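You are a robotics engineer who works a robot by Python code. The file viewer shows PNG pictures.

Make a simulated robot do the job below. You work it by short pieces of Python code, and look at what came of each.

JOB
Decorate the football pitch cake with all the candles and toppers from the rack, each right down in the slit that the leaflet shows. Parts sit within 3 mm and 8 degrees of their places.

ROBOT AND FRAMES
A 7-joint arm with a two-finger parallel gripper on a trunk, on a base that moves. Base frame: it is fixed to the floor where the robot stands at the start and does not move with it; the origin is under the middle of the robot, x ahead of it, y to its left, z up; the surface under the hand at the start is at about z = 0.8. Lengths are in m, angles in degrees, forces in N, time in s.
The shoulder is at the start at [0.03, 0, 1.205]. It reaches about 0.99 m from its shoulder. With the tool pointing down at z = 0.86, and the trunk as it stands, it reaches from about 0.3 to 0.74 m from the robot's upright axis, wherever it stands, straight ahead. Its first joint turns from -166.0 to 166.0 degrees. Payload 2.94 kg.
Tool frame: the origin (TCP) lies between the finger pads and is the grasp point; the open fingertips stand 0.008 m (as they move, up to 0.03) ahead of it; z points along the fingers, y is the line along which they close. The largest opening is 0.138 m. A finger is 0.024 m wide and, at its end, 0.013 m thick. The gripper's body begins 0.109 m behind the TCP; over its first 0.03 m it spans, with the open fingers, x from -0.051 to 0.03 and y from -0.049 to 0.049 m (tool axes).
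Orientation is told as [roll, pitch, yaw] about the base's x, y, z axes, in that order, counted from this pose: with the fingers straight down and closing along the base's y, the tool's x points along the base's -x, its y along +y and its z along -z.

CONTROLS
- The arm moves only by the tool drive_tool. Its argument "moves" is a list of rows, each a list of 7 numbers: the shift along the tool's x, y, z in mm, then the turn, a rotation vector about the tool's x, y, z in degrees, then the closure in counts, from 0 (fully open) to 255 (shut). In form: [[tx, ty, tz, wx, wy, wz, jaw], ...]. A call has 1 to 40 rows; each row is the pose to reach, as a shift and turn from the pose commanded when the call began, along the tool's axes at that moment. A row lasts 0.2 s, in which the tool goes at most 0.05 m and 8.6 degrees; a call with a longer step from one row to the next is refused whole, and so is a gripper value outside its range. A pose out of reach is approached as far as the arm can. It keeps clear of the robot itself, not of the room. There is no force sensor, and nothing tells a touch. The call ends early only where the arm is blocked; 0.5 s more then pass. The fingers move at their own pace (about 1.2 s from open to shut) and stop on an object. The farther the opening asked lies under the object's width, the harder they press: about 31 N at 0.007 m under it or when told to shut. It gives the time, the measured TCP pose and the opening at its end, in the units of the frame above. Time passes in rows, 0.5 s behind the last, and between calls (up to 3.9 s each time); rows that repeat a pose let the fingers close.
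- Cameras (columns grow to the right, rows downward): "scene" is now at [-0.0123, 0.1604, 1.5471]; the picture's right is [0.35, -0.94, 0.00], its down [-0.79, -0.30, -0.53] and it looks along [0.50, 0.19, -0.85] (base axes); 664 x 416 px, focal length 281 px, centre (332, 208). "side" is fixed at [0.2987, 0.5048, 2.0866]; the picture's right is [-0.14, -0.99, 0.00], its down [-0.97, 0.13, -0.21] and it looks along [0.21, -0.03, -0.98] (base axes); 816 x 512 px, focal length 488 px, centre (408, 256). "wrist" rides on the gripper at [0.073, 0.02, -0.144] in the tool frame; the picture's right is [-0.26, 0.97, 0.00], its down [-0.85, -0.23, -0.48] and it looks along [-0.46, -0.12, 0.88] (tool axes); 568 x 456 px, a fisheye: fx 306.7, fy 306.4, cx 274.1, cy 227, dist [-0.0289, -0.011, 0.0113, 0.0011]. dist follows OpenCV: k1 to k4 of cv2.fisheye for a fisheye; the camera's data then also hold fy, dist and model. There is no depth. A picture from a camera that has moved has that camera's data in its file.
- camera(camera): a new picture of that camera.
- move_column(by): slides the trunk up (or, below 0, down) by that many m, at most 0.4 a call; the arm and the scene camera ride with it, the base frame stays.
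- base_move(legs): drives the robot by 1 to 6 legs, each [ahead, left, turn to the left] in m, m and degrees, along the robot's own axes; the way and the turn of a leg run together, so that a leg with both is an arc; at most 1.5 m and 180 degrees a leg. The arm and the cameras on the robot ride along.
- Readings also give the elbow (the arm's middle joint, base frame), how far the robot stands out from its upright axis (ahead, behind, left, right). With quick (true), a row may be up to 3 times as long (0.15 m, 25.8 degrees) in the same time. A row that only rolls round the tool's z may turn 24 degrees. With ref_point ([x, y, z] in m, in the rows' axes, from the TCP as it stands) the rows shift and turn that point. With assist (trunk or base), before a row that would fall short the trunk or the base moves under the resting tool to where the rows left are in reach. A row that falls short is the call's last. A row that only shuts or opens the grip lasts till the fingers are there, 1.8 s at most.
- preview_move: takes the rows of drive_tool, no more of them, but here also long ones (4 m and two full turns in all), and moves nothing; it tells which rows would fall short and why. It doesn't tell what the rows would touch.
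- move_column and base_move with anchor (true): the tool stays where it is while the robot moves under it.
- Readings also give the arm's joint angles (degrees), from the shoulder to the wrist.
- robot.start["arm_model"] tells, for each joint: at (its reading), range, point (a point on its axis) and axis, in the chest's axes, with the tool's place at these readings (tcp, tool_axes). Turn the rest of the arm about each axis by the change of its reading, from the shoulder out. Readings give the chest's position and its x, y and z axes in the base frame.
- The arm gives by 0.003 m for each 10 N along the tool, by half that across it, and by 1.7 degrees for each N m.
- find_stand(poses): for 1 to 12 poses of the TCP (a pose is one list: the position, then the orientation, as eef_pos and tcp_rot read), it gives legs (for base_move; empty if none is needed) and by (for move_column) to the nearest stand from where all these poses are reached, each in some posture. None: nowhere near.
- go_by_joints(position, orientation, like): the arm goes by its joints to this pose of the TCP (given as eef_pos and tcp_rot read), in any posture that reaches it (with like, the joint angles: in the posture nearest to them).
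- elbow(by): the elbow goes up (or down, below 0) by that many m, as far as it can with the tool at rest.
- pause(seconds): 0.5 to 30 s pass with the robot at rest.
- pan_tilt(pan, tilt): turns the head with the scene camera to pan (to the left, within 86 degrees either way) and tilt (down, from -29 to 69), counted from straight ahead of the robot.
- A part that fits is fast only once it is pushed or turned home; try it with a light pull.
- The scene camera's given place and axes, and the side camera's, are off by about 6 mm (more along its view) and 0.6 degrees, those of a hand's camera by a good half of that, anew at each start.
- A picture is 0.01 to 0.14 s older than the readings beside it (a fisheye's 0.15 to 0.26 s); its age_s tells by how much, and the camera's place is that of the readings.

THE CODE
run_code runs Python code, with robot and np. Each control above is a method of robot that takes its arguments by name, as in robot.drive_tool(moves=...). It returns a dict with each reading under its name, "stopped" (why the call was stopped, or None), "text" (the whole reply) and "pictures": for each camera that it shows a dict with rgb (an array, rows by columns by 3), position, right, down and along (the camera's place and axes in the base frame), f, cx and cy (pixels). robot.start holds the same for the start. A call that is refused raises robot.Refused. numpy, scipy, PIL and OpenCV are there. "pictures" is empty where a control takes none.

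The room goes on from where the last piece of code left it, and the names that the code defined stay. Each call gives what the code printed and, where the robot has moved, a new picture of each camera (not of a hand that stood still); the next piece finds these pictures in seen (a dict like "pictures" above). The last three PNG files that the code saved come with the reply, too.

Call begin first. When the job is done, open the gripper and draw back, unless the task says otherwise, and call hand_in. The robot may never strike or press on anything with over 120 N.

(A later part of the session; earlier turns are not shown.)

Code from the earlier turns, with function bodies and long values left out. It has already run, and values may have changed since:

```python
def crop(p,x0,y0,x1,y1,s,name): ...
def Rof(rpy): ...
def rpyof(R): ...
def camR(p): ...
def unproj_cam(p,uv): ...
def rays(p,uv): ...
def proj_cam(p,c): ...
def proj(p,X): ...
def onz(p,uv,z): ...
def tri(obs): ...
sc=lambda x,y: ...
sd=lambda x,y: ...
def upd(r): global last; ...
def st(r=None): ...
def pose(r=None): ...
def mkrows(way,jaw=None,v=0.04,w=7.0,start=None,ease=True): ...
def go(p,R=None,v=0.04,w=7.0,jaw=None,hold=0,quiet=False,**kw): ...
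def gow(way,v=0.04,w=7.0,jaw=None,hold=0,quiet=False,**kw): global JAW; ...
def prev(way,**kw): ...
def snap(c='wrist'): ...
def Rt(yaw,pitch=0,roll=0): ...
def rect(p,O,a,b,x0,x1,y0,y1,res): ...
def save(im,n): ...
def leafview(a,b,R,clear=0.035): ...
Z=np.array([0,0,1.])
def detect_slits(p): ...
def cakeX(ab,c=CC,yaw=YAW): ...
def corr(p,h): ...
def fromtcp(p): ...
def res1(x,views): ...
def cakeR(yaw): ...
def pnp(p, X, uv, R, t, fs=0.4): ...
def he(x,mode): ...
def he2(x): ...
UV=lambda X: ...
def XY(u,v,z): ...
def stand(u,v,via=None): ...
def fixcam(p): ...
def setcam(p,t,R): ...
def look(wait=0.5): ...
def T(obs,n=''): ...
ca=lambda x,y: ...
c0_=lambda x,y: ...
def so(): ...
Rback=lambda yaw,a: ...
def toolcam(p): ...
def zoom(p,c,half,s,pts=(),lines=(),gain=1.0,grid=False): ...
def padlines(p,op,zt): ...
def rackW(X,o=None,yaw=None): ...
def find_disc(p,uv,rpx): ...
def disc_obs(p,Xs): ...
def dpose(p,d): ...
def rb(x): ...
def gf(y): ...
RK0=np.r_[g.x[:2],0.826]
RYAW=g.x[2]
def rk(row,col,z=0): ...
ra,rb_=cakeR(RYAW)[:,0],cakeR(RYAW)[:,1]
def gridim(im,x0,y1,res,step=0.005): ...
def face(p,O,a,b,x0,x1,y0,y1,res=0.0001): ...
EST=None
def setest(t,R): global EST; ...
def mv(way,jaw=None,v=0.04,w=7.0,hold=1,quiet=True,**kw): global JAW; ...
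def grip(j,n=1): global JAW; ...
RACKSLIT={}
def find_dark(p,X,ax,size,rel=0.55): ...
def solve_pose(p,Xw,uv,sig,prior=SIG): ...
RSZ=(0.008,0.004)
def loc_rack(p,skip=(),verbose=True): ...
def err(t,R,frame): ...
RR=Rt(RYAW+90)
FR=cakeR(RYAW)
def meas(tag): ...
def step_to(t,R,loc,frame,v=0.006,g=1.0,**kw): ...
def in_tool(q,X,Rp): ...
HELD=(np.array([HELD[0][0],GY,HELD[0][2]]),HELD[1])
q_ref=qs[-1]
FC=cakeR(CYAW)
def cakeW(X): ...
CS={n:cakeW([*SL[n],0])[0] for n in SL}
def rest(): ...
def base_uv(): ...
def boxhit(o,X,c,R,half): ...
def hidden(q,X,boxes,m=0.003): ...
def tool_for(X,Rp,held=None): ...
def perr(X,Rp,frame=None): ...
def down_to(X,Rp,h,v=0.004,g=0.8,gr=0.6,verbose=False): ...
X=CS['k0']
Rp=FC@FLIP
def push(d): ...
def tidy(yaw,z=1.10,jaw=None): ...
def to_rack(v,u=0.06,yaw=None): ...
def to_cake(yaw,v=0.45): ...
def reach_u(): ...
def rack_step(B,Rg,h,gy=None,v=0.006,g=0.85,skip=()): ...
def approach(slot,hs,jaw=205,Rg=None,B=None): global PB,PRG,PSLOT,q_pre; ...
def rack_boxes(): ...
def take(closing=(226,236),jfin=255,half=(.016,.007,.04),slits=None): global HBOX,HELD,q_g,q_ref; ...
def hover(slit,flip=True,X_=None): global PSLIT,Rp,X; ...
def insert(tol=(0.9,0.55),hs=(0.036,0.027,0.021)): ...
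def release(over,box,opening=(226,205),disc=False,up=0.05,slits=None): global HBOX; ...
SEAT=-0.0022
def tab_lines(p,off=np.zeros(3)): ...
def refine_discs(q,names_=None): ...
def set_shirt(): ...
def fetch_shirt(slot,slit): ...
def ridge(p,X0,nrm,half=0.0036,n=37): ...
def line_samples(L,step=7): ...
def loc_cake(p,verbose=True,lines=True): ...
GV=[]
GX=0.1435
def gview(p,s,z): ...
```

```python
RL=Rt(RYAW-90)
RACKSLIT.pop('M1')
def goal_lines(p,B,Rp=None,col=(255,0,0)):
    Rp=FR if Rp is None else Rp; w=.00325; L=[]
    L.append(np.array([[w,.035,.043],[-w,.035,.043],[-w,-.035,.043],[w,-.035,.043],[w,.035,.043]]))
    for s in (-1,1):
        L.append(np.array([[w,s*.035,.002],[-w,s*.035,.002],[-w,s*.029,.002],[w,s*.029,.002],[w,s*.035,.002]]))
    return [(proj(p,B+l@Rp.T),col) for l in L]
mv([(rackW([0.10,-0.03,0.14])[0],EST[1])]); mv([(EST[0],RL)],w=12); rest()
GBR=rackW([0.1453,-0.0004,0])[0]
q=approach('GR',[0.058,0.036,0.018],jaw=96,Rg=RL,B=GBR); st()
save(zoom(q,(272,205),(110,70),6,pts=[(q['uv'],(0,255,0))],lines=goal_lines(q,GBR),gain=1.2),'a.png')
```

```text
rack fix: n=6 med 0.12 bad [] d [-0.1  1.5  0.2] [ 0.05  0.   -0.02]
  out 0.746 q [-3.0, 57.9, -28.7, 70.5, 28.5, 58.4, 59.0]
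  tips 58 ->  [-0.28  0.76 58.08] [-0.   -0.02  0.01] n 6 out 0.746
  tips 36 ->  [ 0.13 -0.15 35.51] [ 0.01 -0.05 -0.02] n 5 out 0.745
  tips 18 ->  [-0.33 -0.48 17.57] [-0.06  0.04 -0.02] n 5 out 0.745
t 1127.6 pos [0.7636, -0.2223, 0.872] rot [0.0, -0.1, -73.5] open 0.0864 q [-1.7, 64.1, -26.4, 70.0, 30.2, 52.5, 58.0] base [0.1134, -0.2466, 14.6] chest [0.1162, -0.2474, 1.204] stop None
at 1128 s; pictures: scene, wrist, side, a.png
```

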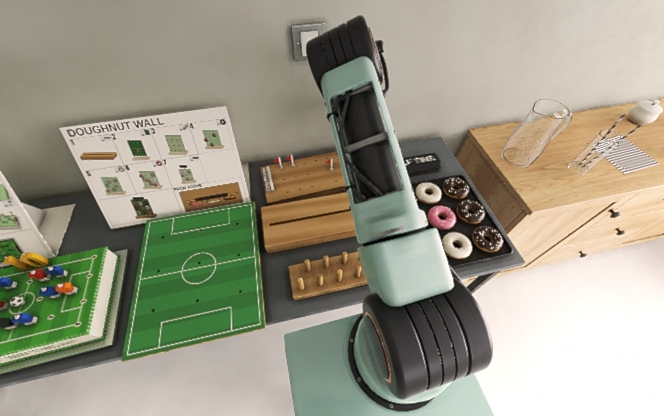

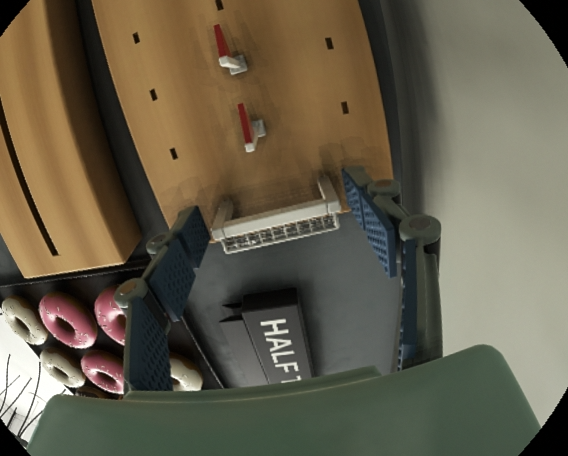

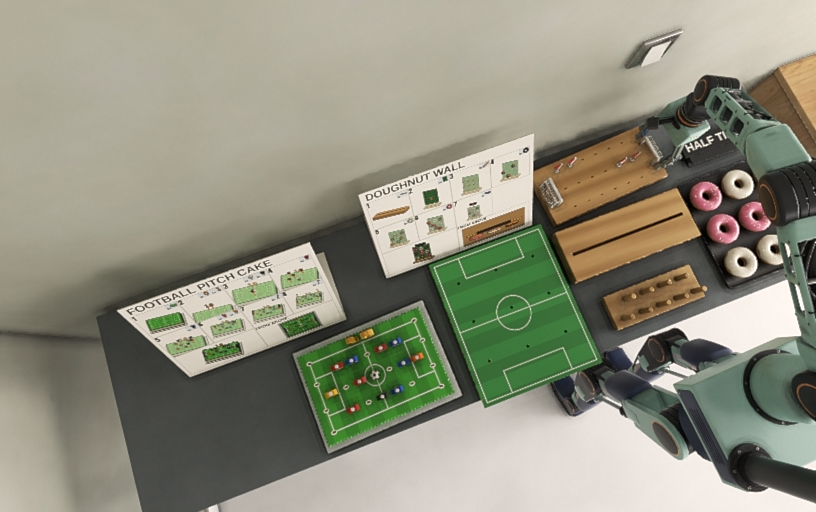

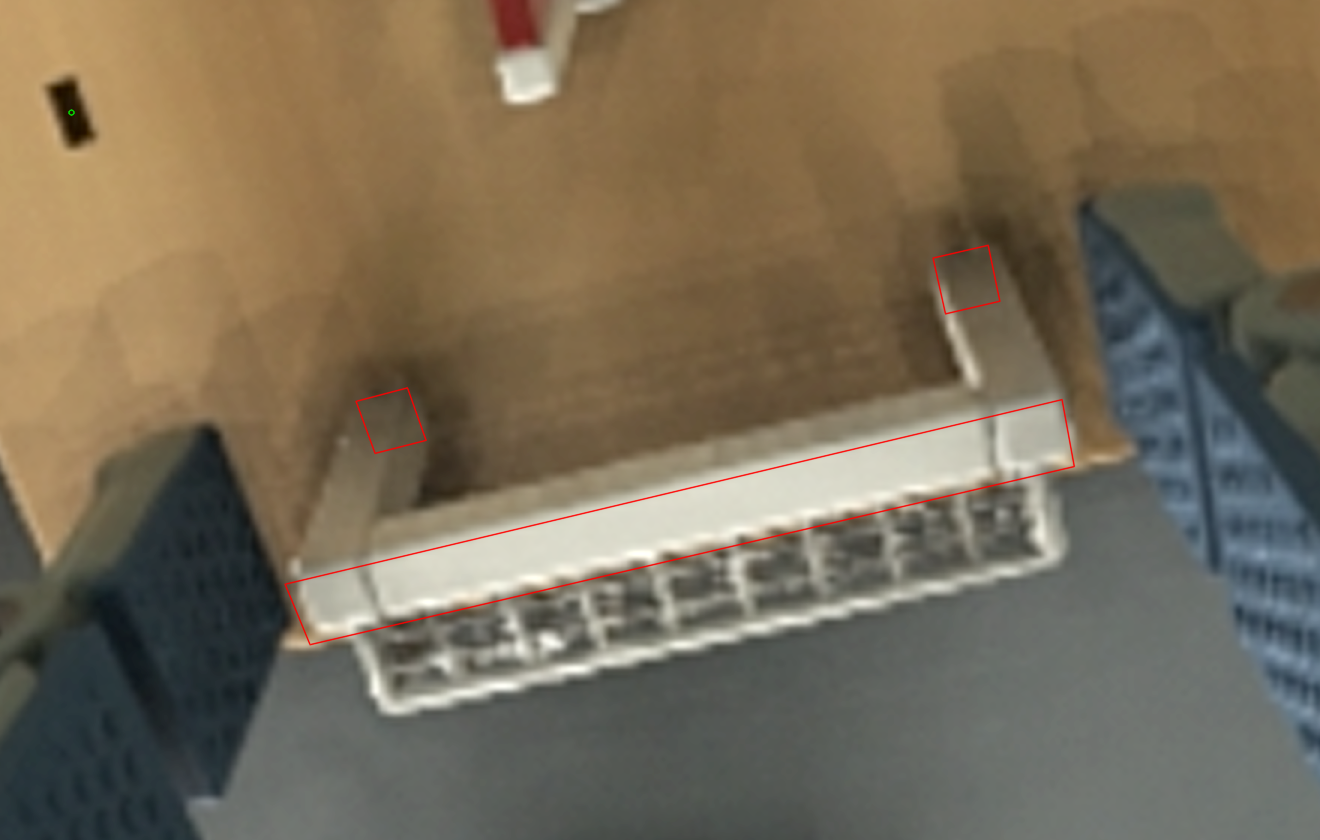

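```python
take(closing=(114,126),jfin=146,half=(.016,.036,.04),slits={'GRf':GBR+rb_*0.032,'GRn':GBR-rb_*0.032})
q=loc_rack(look()); qh=q
def gtabs(p):
    return tab_lines(p,np.array([0,.032,0]))+tab_lines(p,np.array([0,-.032,0]))
save(zoom(q,(272,200),(85,55),8,lines=gtabs(q),gain=1.2),'b.png')
save(zoom(q_ref,(272,200),(85,55),8,lines=gtabs(q_ref),gain=1.2),'a.png')
for n in ['GRf','GRn']:
    f=find_dark(q,RACKSLIT[n],np.array([ra,rb_]),RSZ); print(n,f,f and FR.T@(onz(q,f[:2],RACKSLIT[n][2])[0]-RK0)*1000)
```

```text
openings [0.0762, 0.0708, 0.0708] held [-0.39  0.37 46.74]
  lift [-0.06  0.06  5.23] 0.0708
  lift [ 0.03  0.19 13.49] 0.0708
  lift [ 0.55 -0.08 26.35] 0.0708
  rack fix: n=8 med 0.07 bad [] d [0.5 1.4 0.1] [ 0.05 -0.01 -0.08]
GRf (np.float64(366.27557742305885), np.float64(132.51003184134416), np.float64(0.9567005702270092)) [145.3655  31.6191   1.5   ]
GRn (np.float64(301.9807206828534), np.float64(146.41434056690684), np.float64(0.9631145108358747)) [145.2888 -32.1777   1.5   ]
at 1138 s; pictures: scene, wrist, side, b.png, a.png
```

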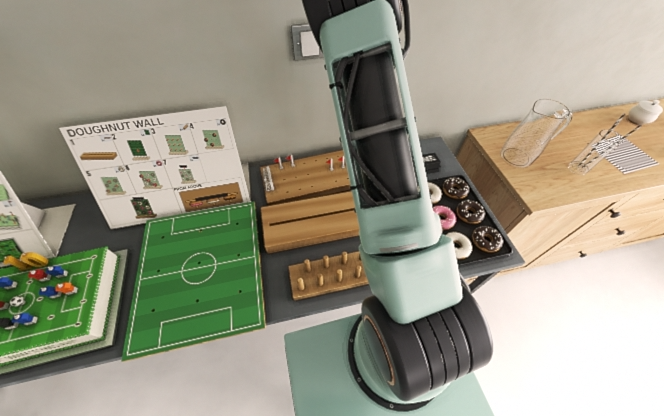

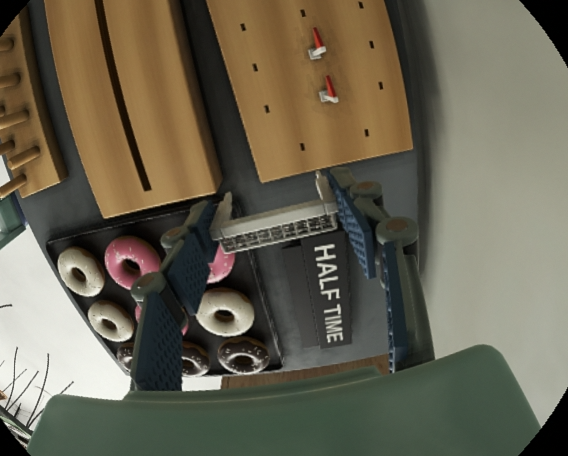

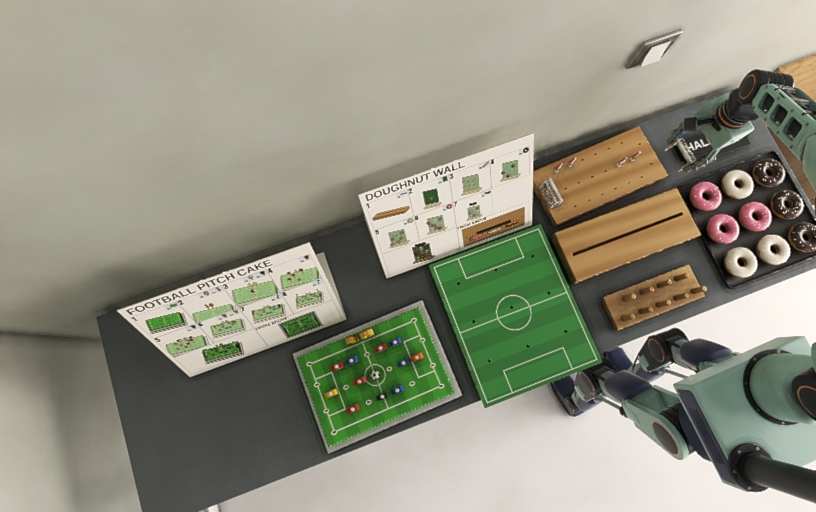

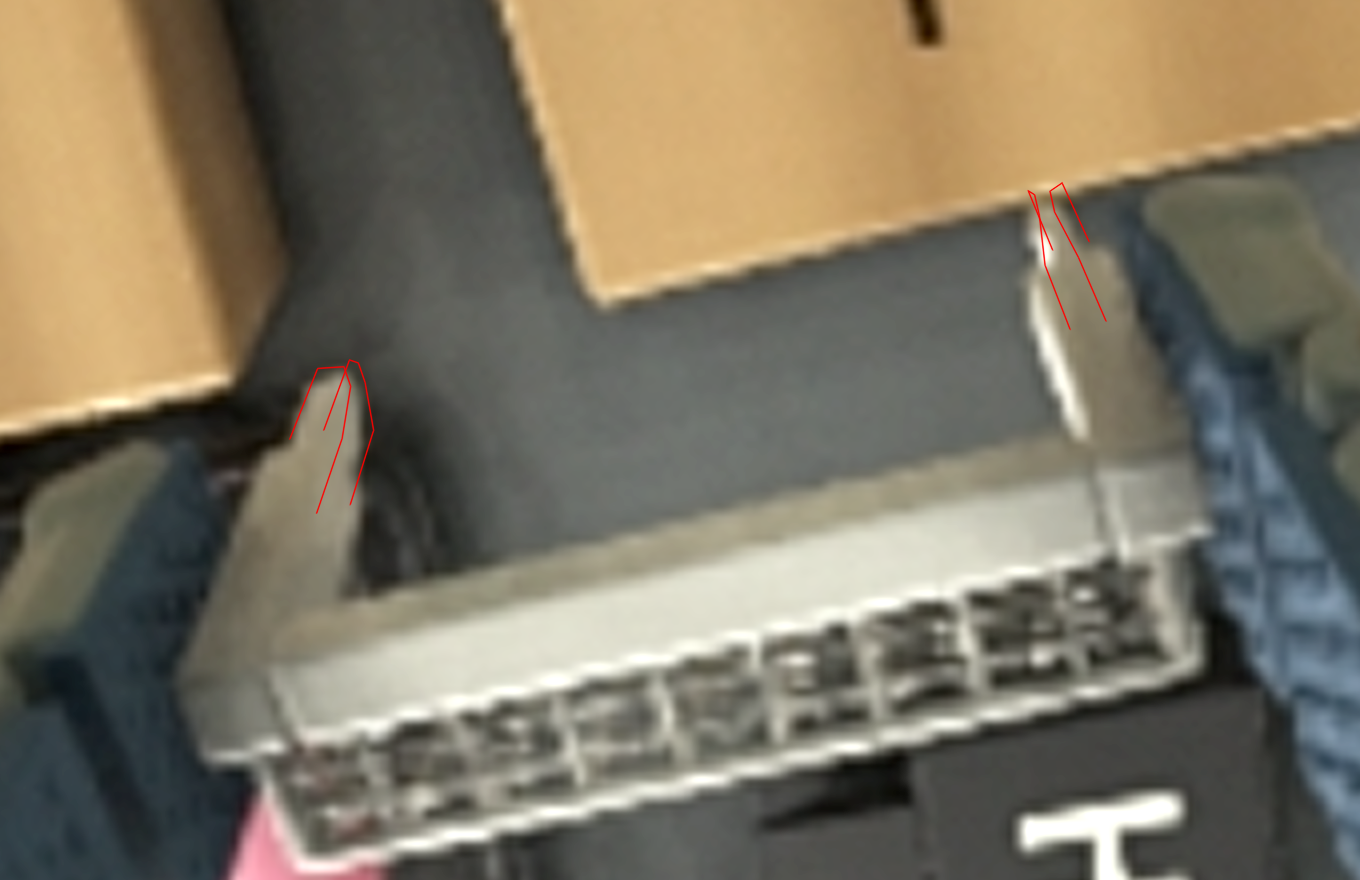

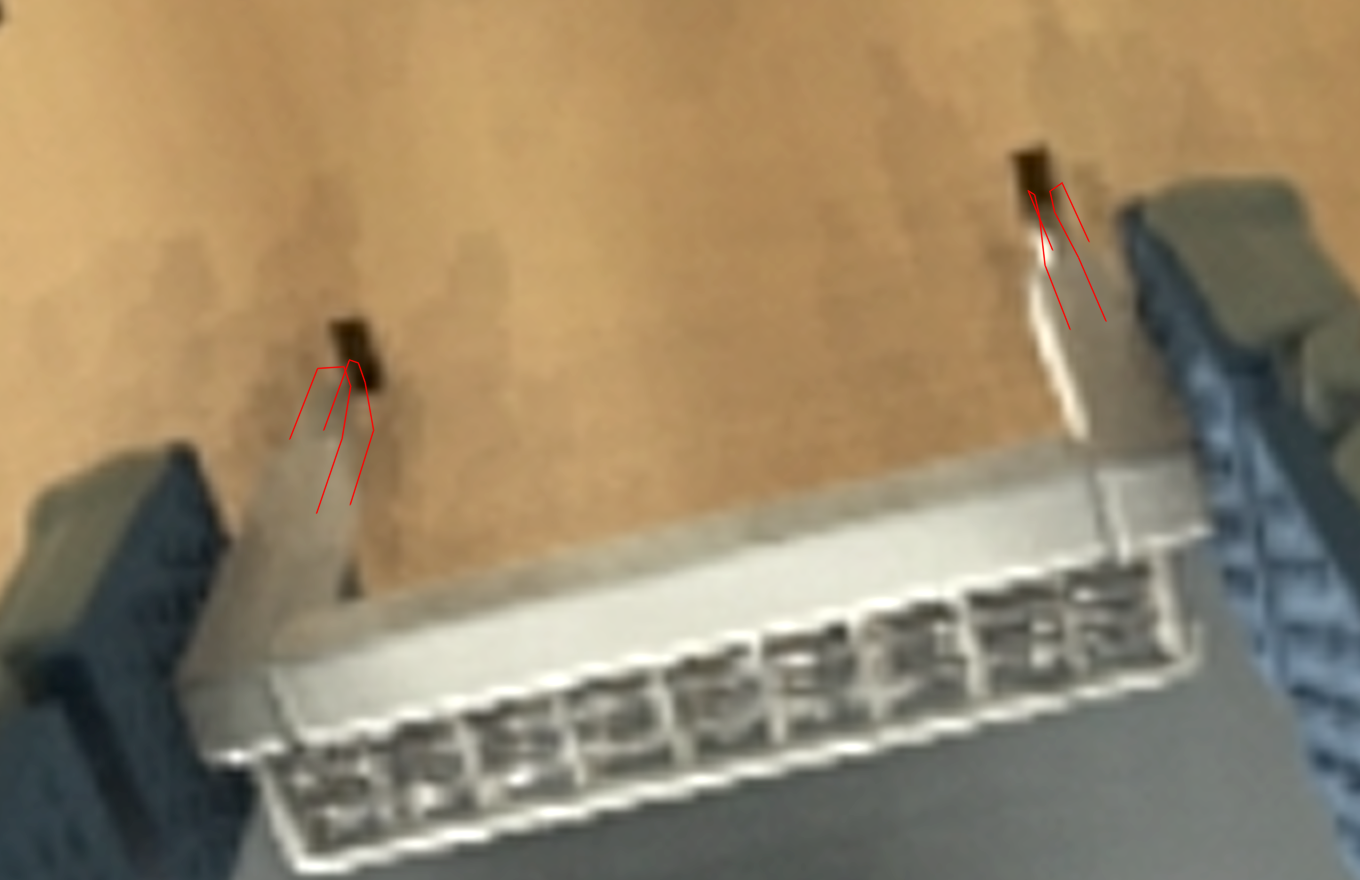

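```python
HELD=(HELD[0]*[1,0,1]+[0,0.0003,0],HELD[1])
q=hover('gFR',flip=False,X_=(CS['gFR']+CS['gNR'])/2)
for h in (0.04,0.029): q,e,a=down_to(X,Rp,h)
save(zoom(q,(272,195),(85,55),8,lines=gtabs(q),gain=1.3),'a.png')
```

```text
stand [-0.0561  0.399 ] 14.9 None
  cake fix: slits 4 med 0.22, line pts 71 med 0.06, d [ 0.8  0.2 -0.6] [ 0.06 -0.01 -0.03]
  hover [-0.35  1.53 94.27] [ 0.14 -0.06  0.09] 0.0708 [-22.1, 29.1, -33.4, 111.6, 21.9, 45.6, 66.1]
  h 60.0 ->  [ 0.08  0.63 60.46] [ 0.12 -0.01  0.04] n 36 open 0.0708
  h 40.0 ->  [ 0.9   0.17 40.43] [ 0.1  -0.02  0.07] n 34 open 0.0708
  h 29.0 ->  [-0.6  -0.21 28.7 ] [ 0.08 -0.05  0.03] n 30 open 0.0708
at 1156 s; pictures: scene, wrist, side, b.png, a.png
```

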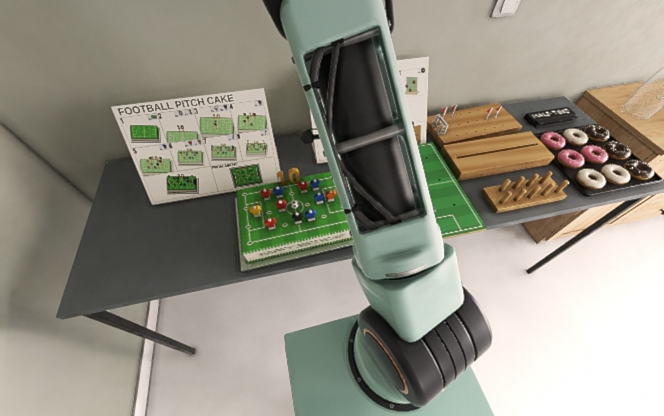

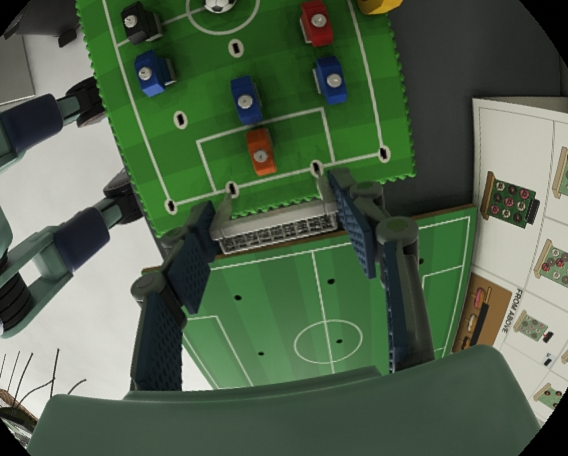

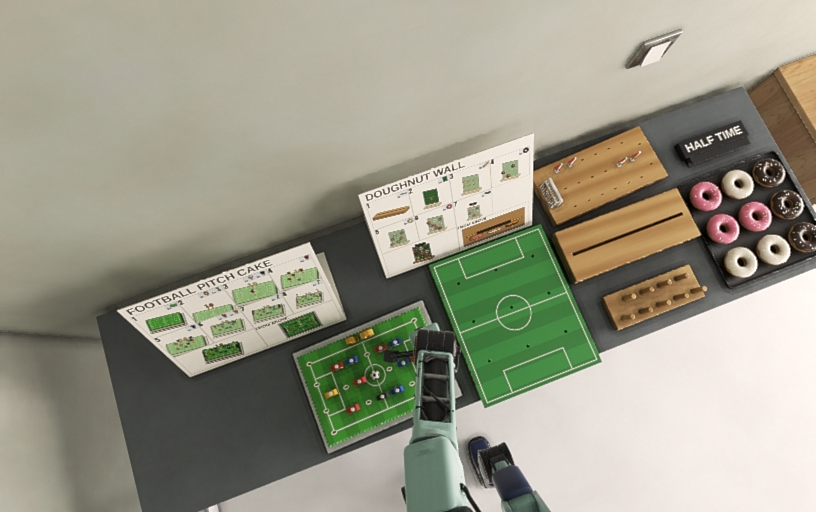

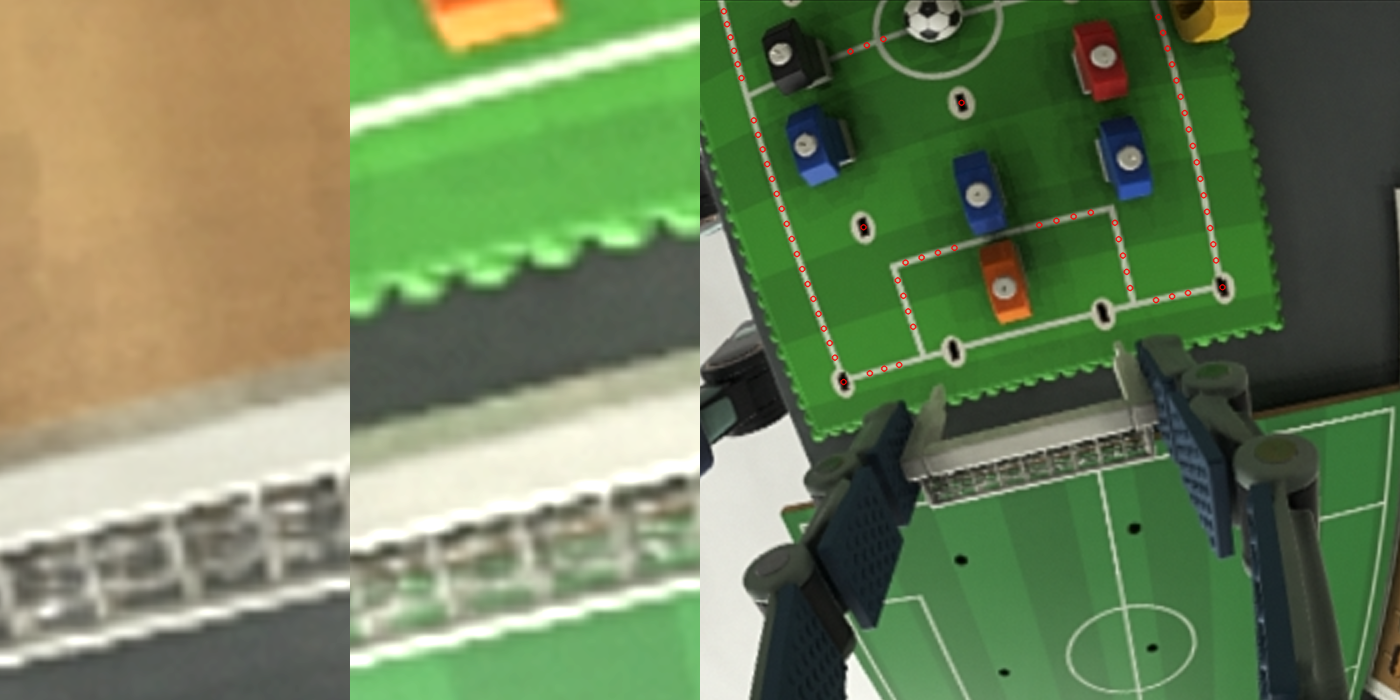

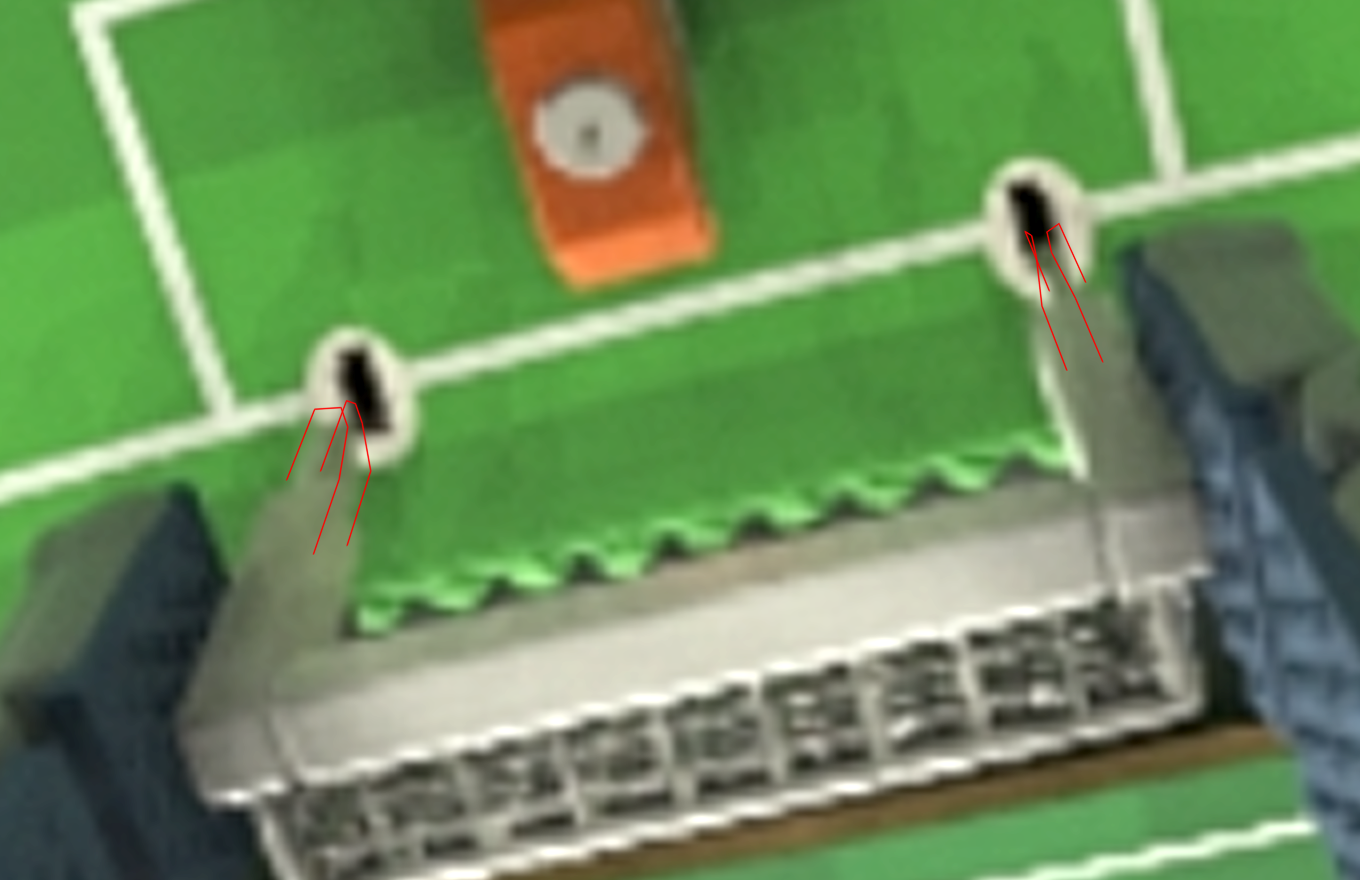

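```python
q,zs,over=insert(tol=(0.8,0.45),hs=(0.026,0.021))
assert -4.5<zs<-0.5,zs
q1,q2=release(over,(.016,.036,.023),opening=(116,100),up=0.055,slits=['gFR','gNR'])
save(zoom(q1,(272,195),(85,55),7,lines=goal_lines(q1,X+Z*SEAT,FC),gain=1.3),'a.png')
save(zoom(q2,(272,175),(70,45),8,lines=goal_lines(q2,X+Z*SEAT,FC),gain=1.3),'b.png')
```

```text
h 26.0 ->  [ 0.3  -0.78 25.74] [-0.34  0.1   0.04] n 29 open 0.0708
  h 21.0 ->  [-0.21  0.52 21.63] [0.07 0.04 0.04] n 28 open 0.0708
  h 26.0 ->  [ 0.02  0.66 26.29] [ 0.08 -0.    0.05] n 30 open 0.0708
  h 21.0 ->  [-0.2   0.51 20.91] [ 0.04 -0.    0.04] n 27 open 0.0708
  h 26.0 ->  [-0.22  0.1  25.61] [0.04 0.01 0.03] n 29 open 0.0708
  h 21.0 ->  [-0.4   0.04 21.52] [ 0.04  0.07 -0.46] n 28 open 0.0708
  h 14.0 ->  [-0.16 -0.61 13.69] [ 0.05  0.08 -0.38] n 27 open 0.0708
  h 8.0 ->  [-0.54 -0.3   8.47] [0.06 0.02 0.06] n 26 open 0.0708
  h 2.0 ->  [-0.51  0.02  1.83] [-0.13  0.04  0.05] n 25 open 0.0708
  push 5.0 ->  [-0.55 -0.15 -2.11] [0.05 0.1  0.03] 0.0708
  push 1.5 ->  [-0.6  -0.34 -2.16] [ 0.08 -0.06  0.04] 0.0708
  seat -2.16 over 2.5
  open [ 0.23 -0.71 -3.16]
  cake fix: slits 4 med 0.27, line pts 62 med 0.05, d [1.3 2.3 0.4] [ 0.16  0.03 -0.12]
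at 1174 s; pictures: scene, wrist, side, a.png, b.png
```

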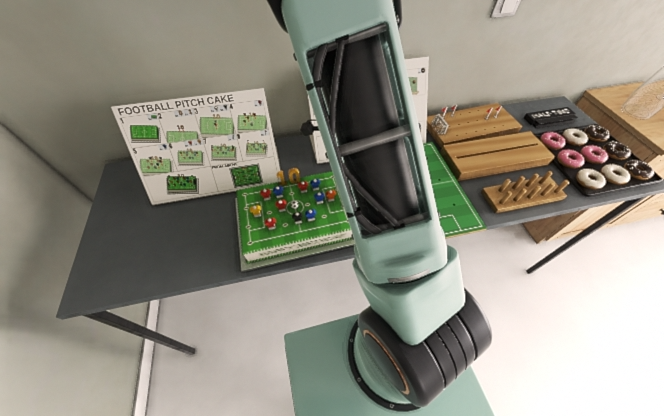

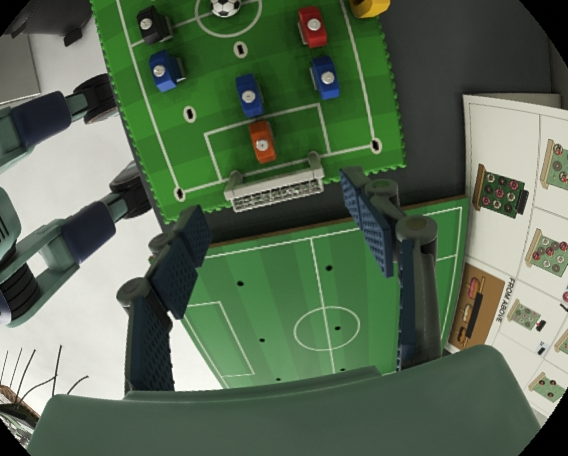

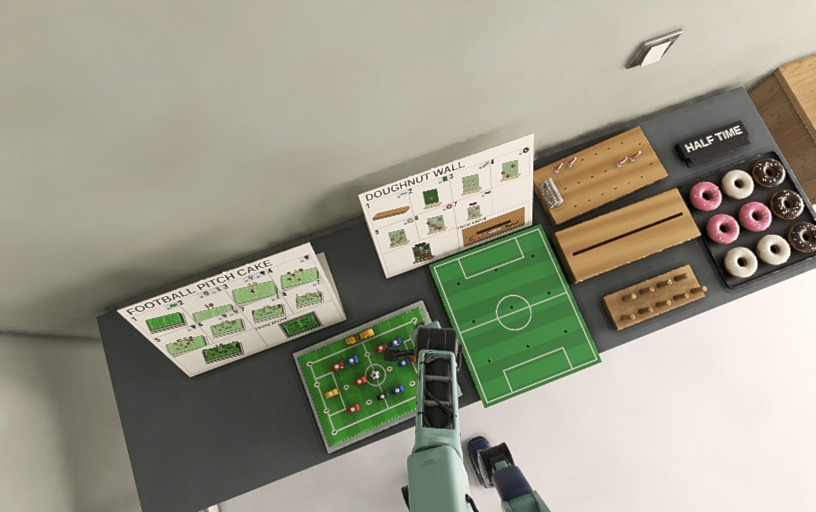

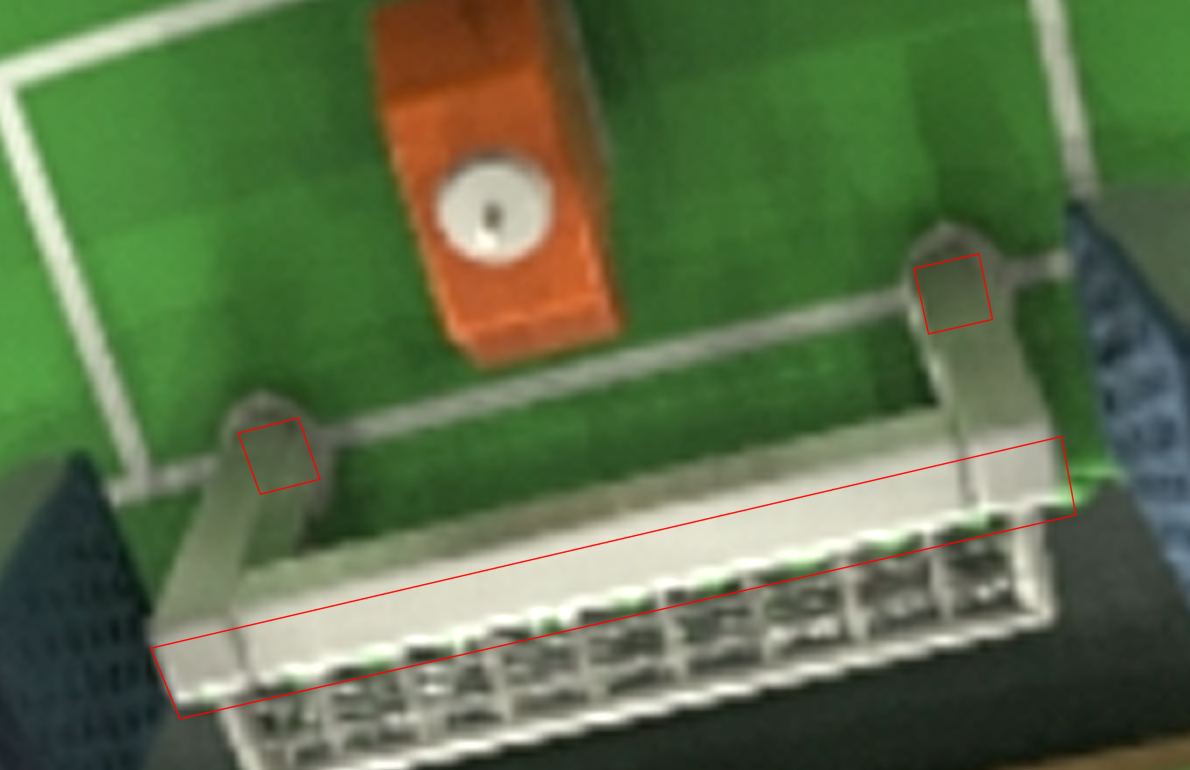

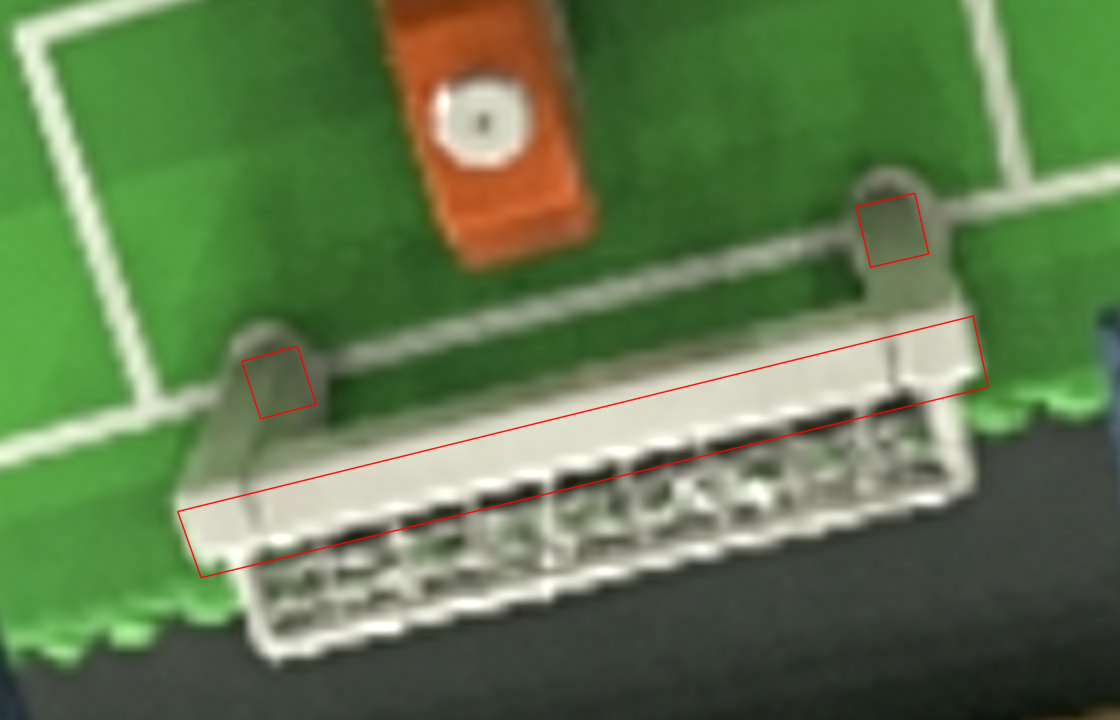

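```python
to_rack(-0.25,u=0.05)
GBL=rackW([-0.1449,-0.0004,0])[0]
mv([(rackW([-0.09,-0.05,0.15])[0],RR)],jaw=96)
q=approach('GL',[0.058,0.036,0.018],jaw=96,Rg=RR,B=GBL); st()
save(zoom(q,(272,205),(110,70),6,pts=[(q['uv'],(0,255,0))],lines=goal_lines(q,GBL),gain=1.2),'a.png')
```

```text
stand [ 0.0411 -0.2439] 14.5 None
  rack fix: n=5 med 0.09 bad [] d [-0.8 -1.6 -0.2] [-0.02  0.02 -0.05]
  out 0.737 q [-12.8, 53.6, -0.6, 72.4, 0.6, 53.8, -80.0]
  tips 58 ->  [ 0.45 -0.09 58.15] [ 0.06 -0.11  0.11] n 5 out 0.736
  tips 36 ->  [-0.33  0.47 35.53] [ 0.06 -0.09  0.09] n 4 out 0.737
  tips 18 ->  [-0.14  0.17 18.26] [ 0.09 -0.   -0.39] n 4 out 0.737
t 1196.0 pos [0.6819, 0.0585, 0.8741] rot [-0.1, -0.1, 106.3] open 0.0865 q [-13.5, 60.3, -1.6, 71.5, 1.8, 48.2, -80.1] base [0.1032, -0.2252, 14.5] chest [0.1073, -0.2282, 1.2041] stop None
at 1196 s; pictures: scene, wrist, side, a.png
```

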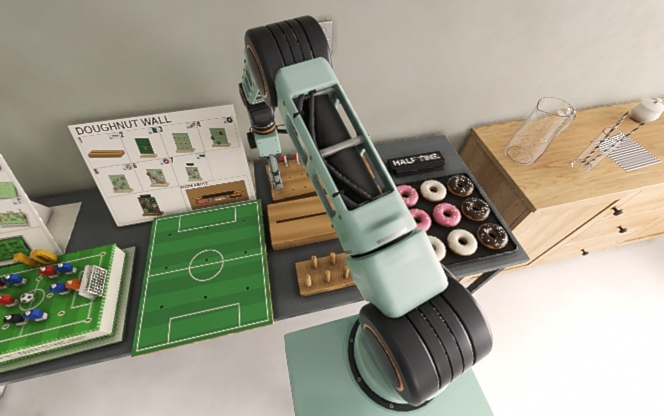

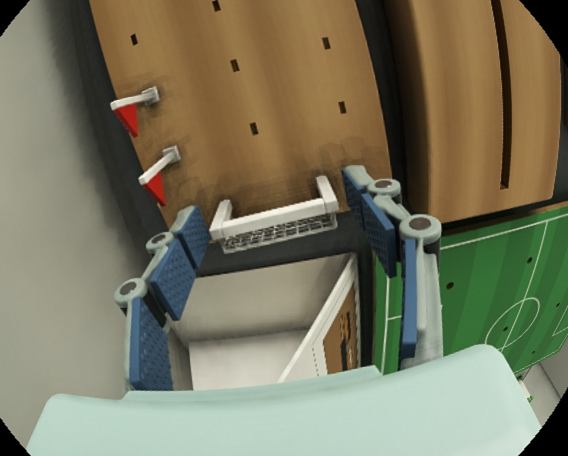

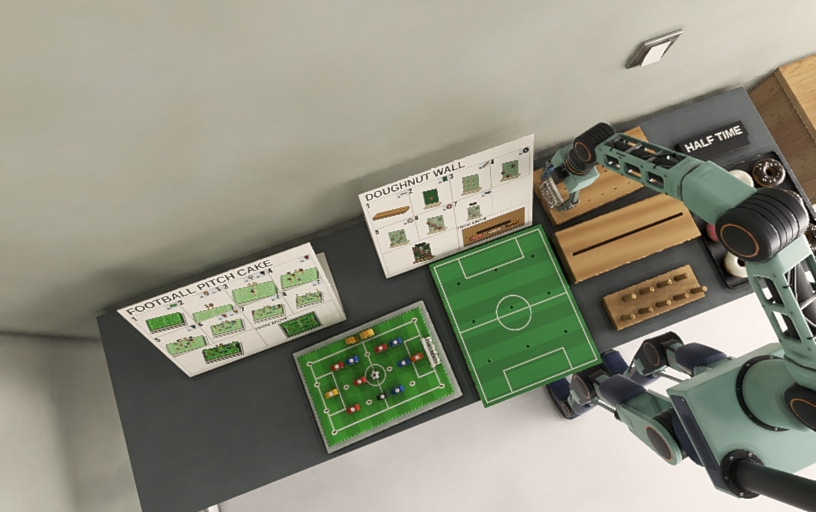

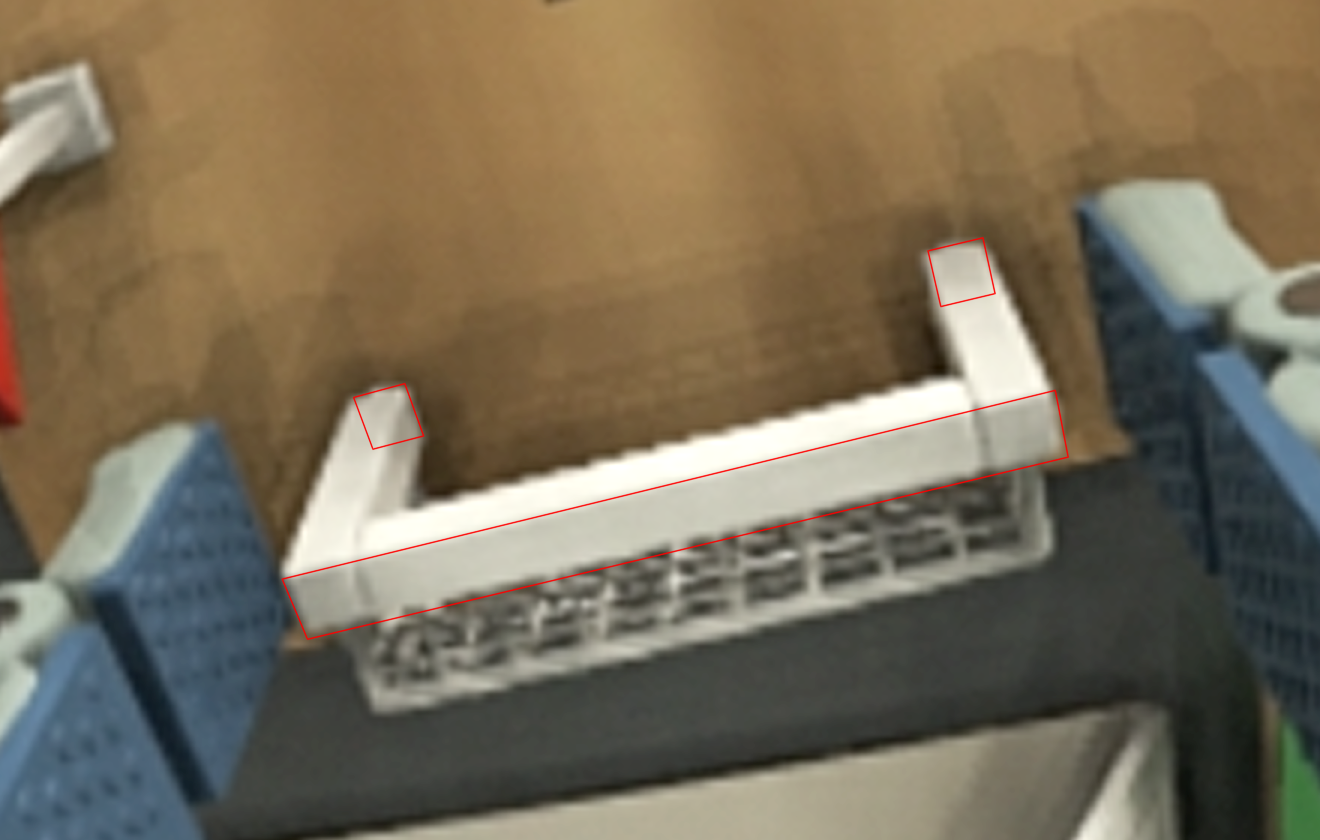

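```python
take(closing=(114,126),jfin=146,half=(.016,.036,.04),slits={'GLf':GBL+rb_*0.032,'GLn':GBL-rb_*0.032})
HELD=(HELD[0]*[1,0,1]+[0,0.0003,0],HELD[1])
save(zoom(q_ref,(272,200),(85,55),7,lines=gtabs(q_ref),gain=1.1),'c.png')
q=hover('gFL',flip=False,X_=(CS['gFL']+CS['gNL'])/2)
for h in (0.04,0.029): q,e,a=down_to(X,Rp,h)
save(zoom(q,(272,195),(85,55),8,lines=gtabs(q),gain=1.1),'a.png')
```

```text
openings [0.0761, 0.0709, 0.0709] held [ 0.12  0.7  47.34]
  lift [-0.13  0.03  4.8 ] 0.0709
  lift [ 0.32 -0.13 14.2 ] 0.0709
  lift [ 0.27  0.28 26.28] 0.0709
stand [-0.0636  0.4615] 14.6 None
  cake fix: slits 5 med 0.20, line pts 73 med 0.06, d [ 1.1 -1.3 -0. ] [-0.07 -0.08 -0.09]
  hover [ 1.75  0.23 95.06] [-0.   -0.11  0.16] 0.0709 [-19.5, 28.6, 1.7, 105.7, -1.2, 45.7, -68.5]
  h 60.0 ->  [ 0.72 -1.1  60.08] [ 0.   -0.21 -0.33] n 38 open 0.0709
  h 40.0 ->  [-0.03 -0.16 40.74] [0.11 0.07 0.02] n 37 open 0.0709
  h 29.0 ->  [-0.09  0.19 29.2 ] [0.09 0.04 0.01] n 31 open 0.0709
at 1225 s; pictures: scene, wrist, side, c.png, b.png, a.png
```

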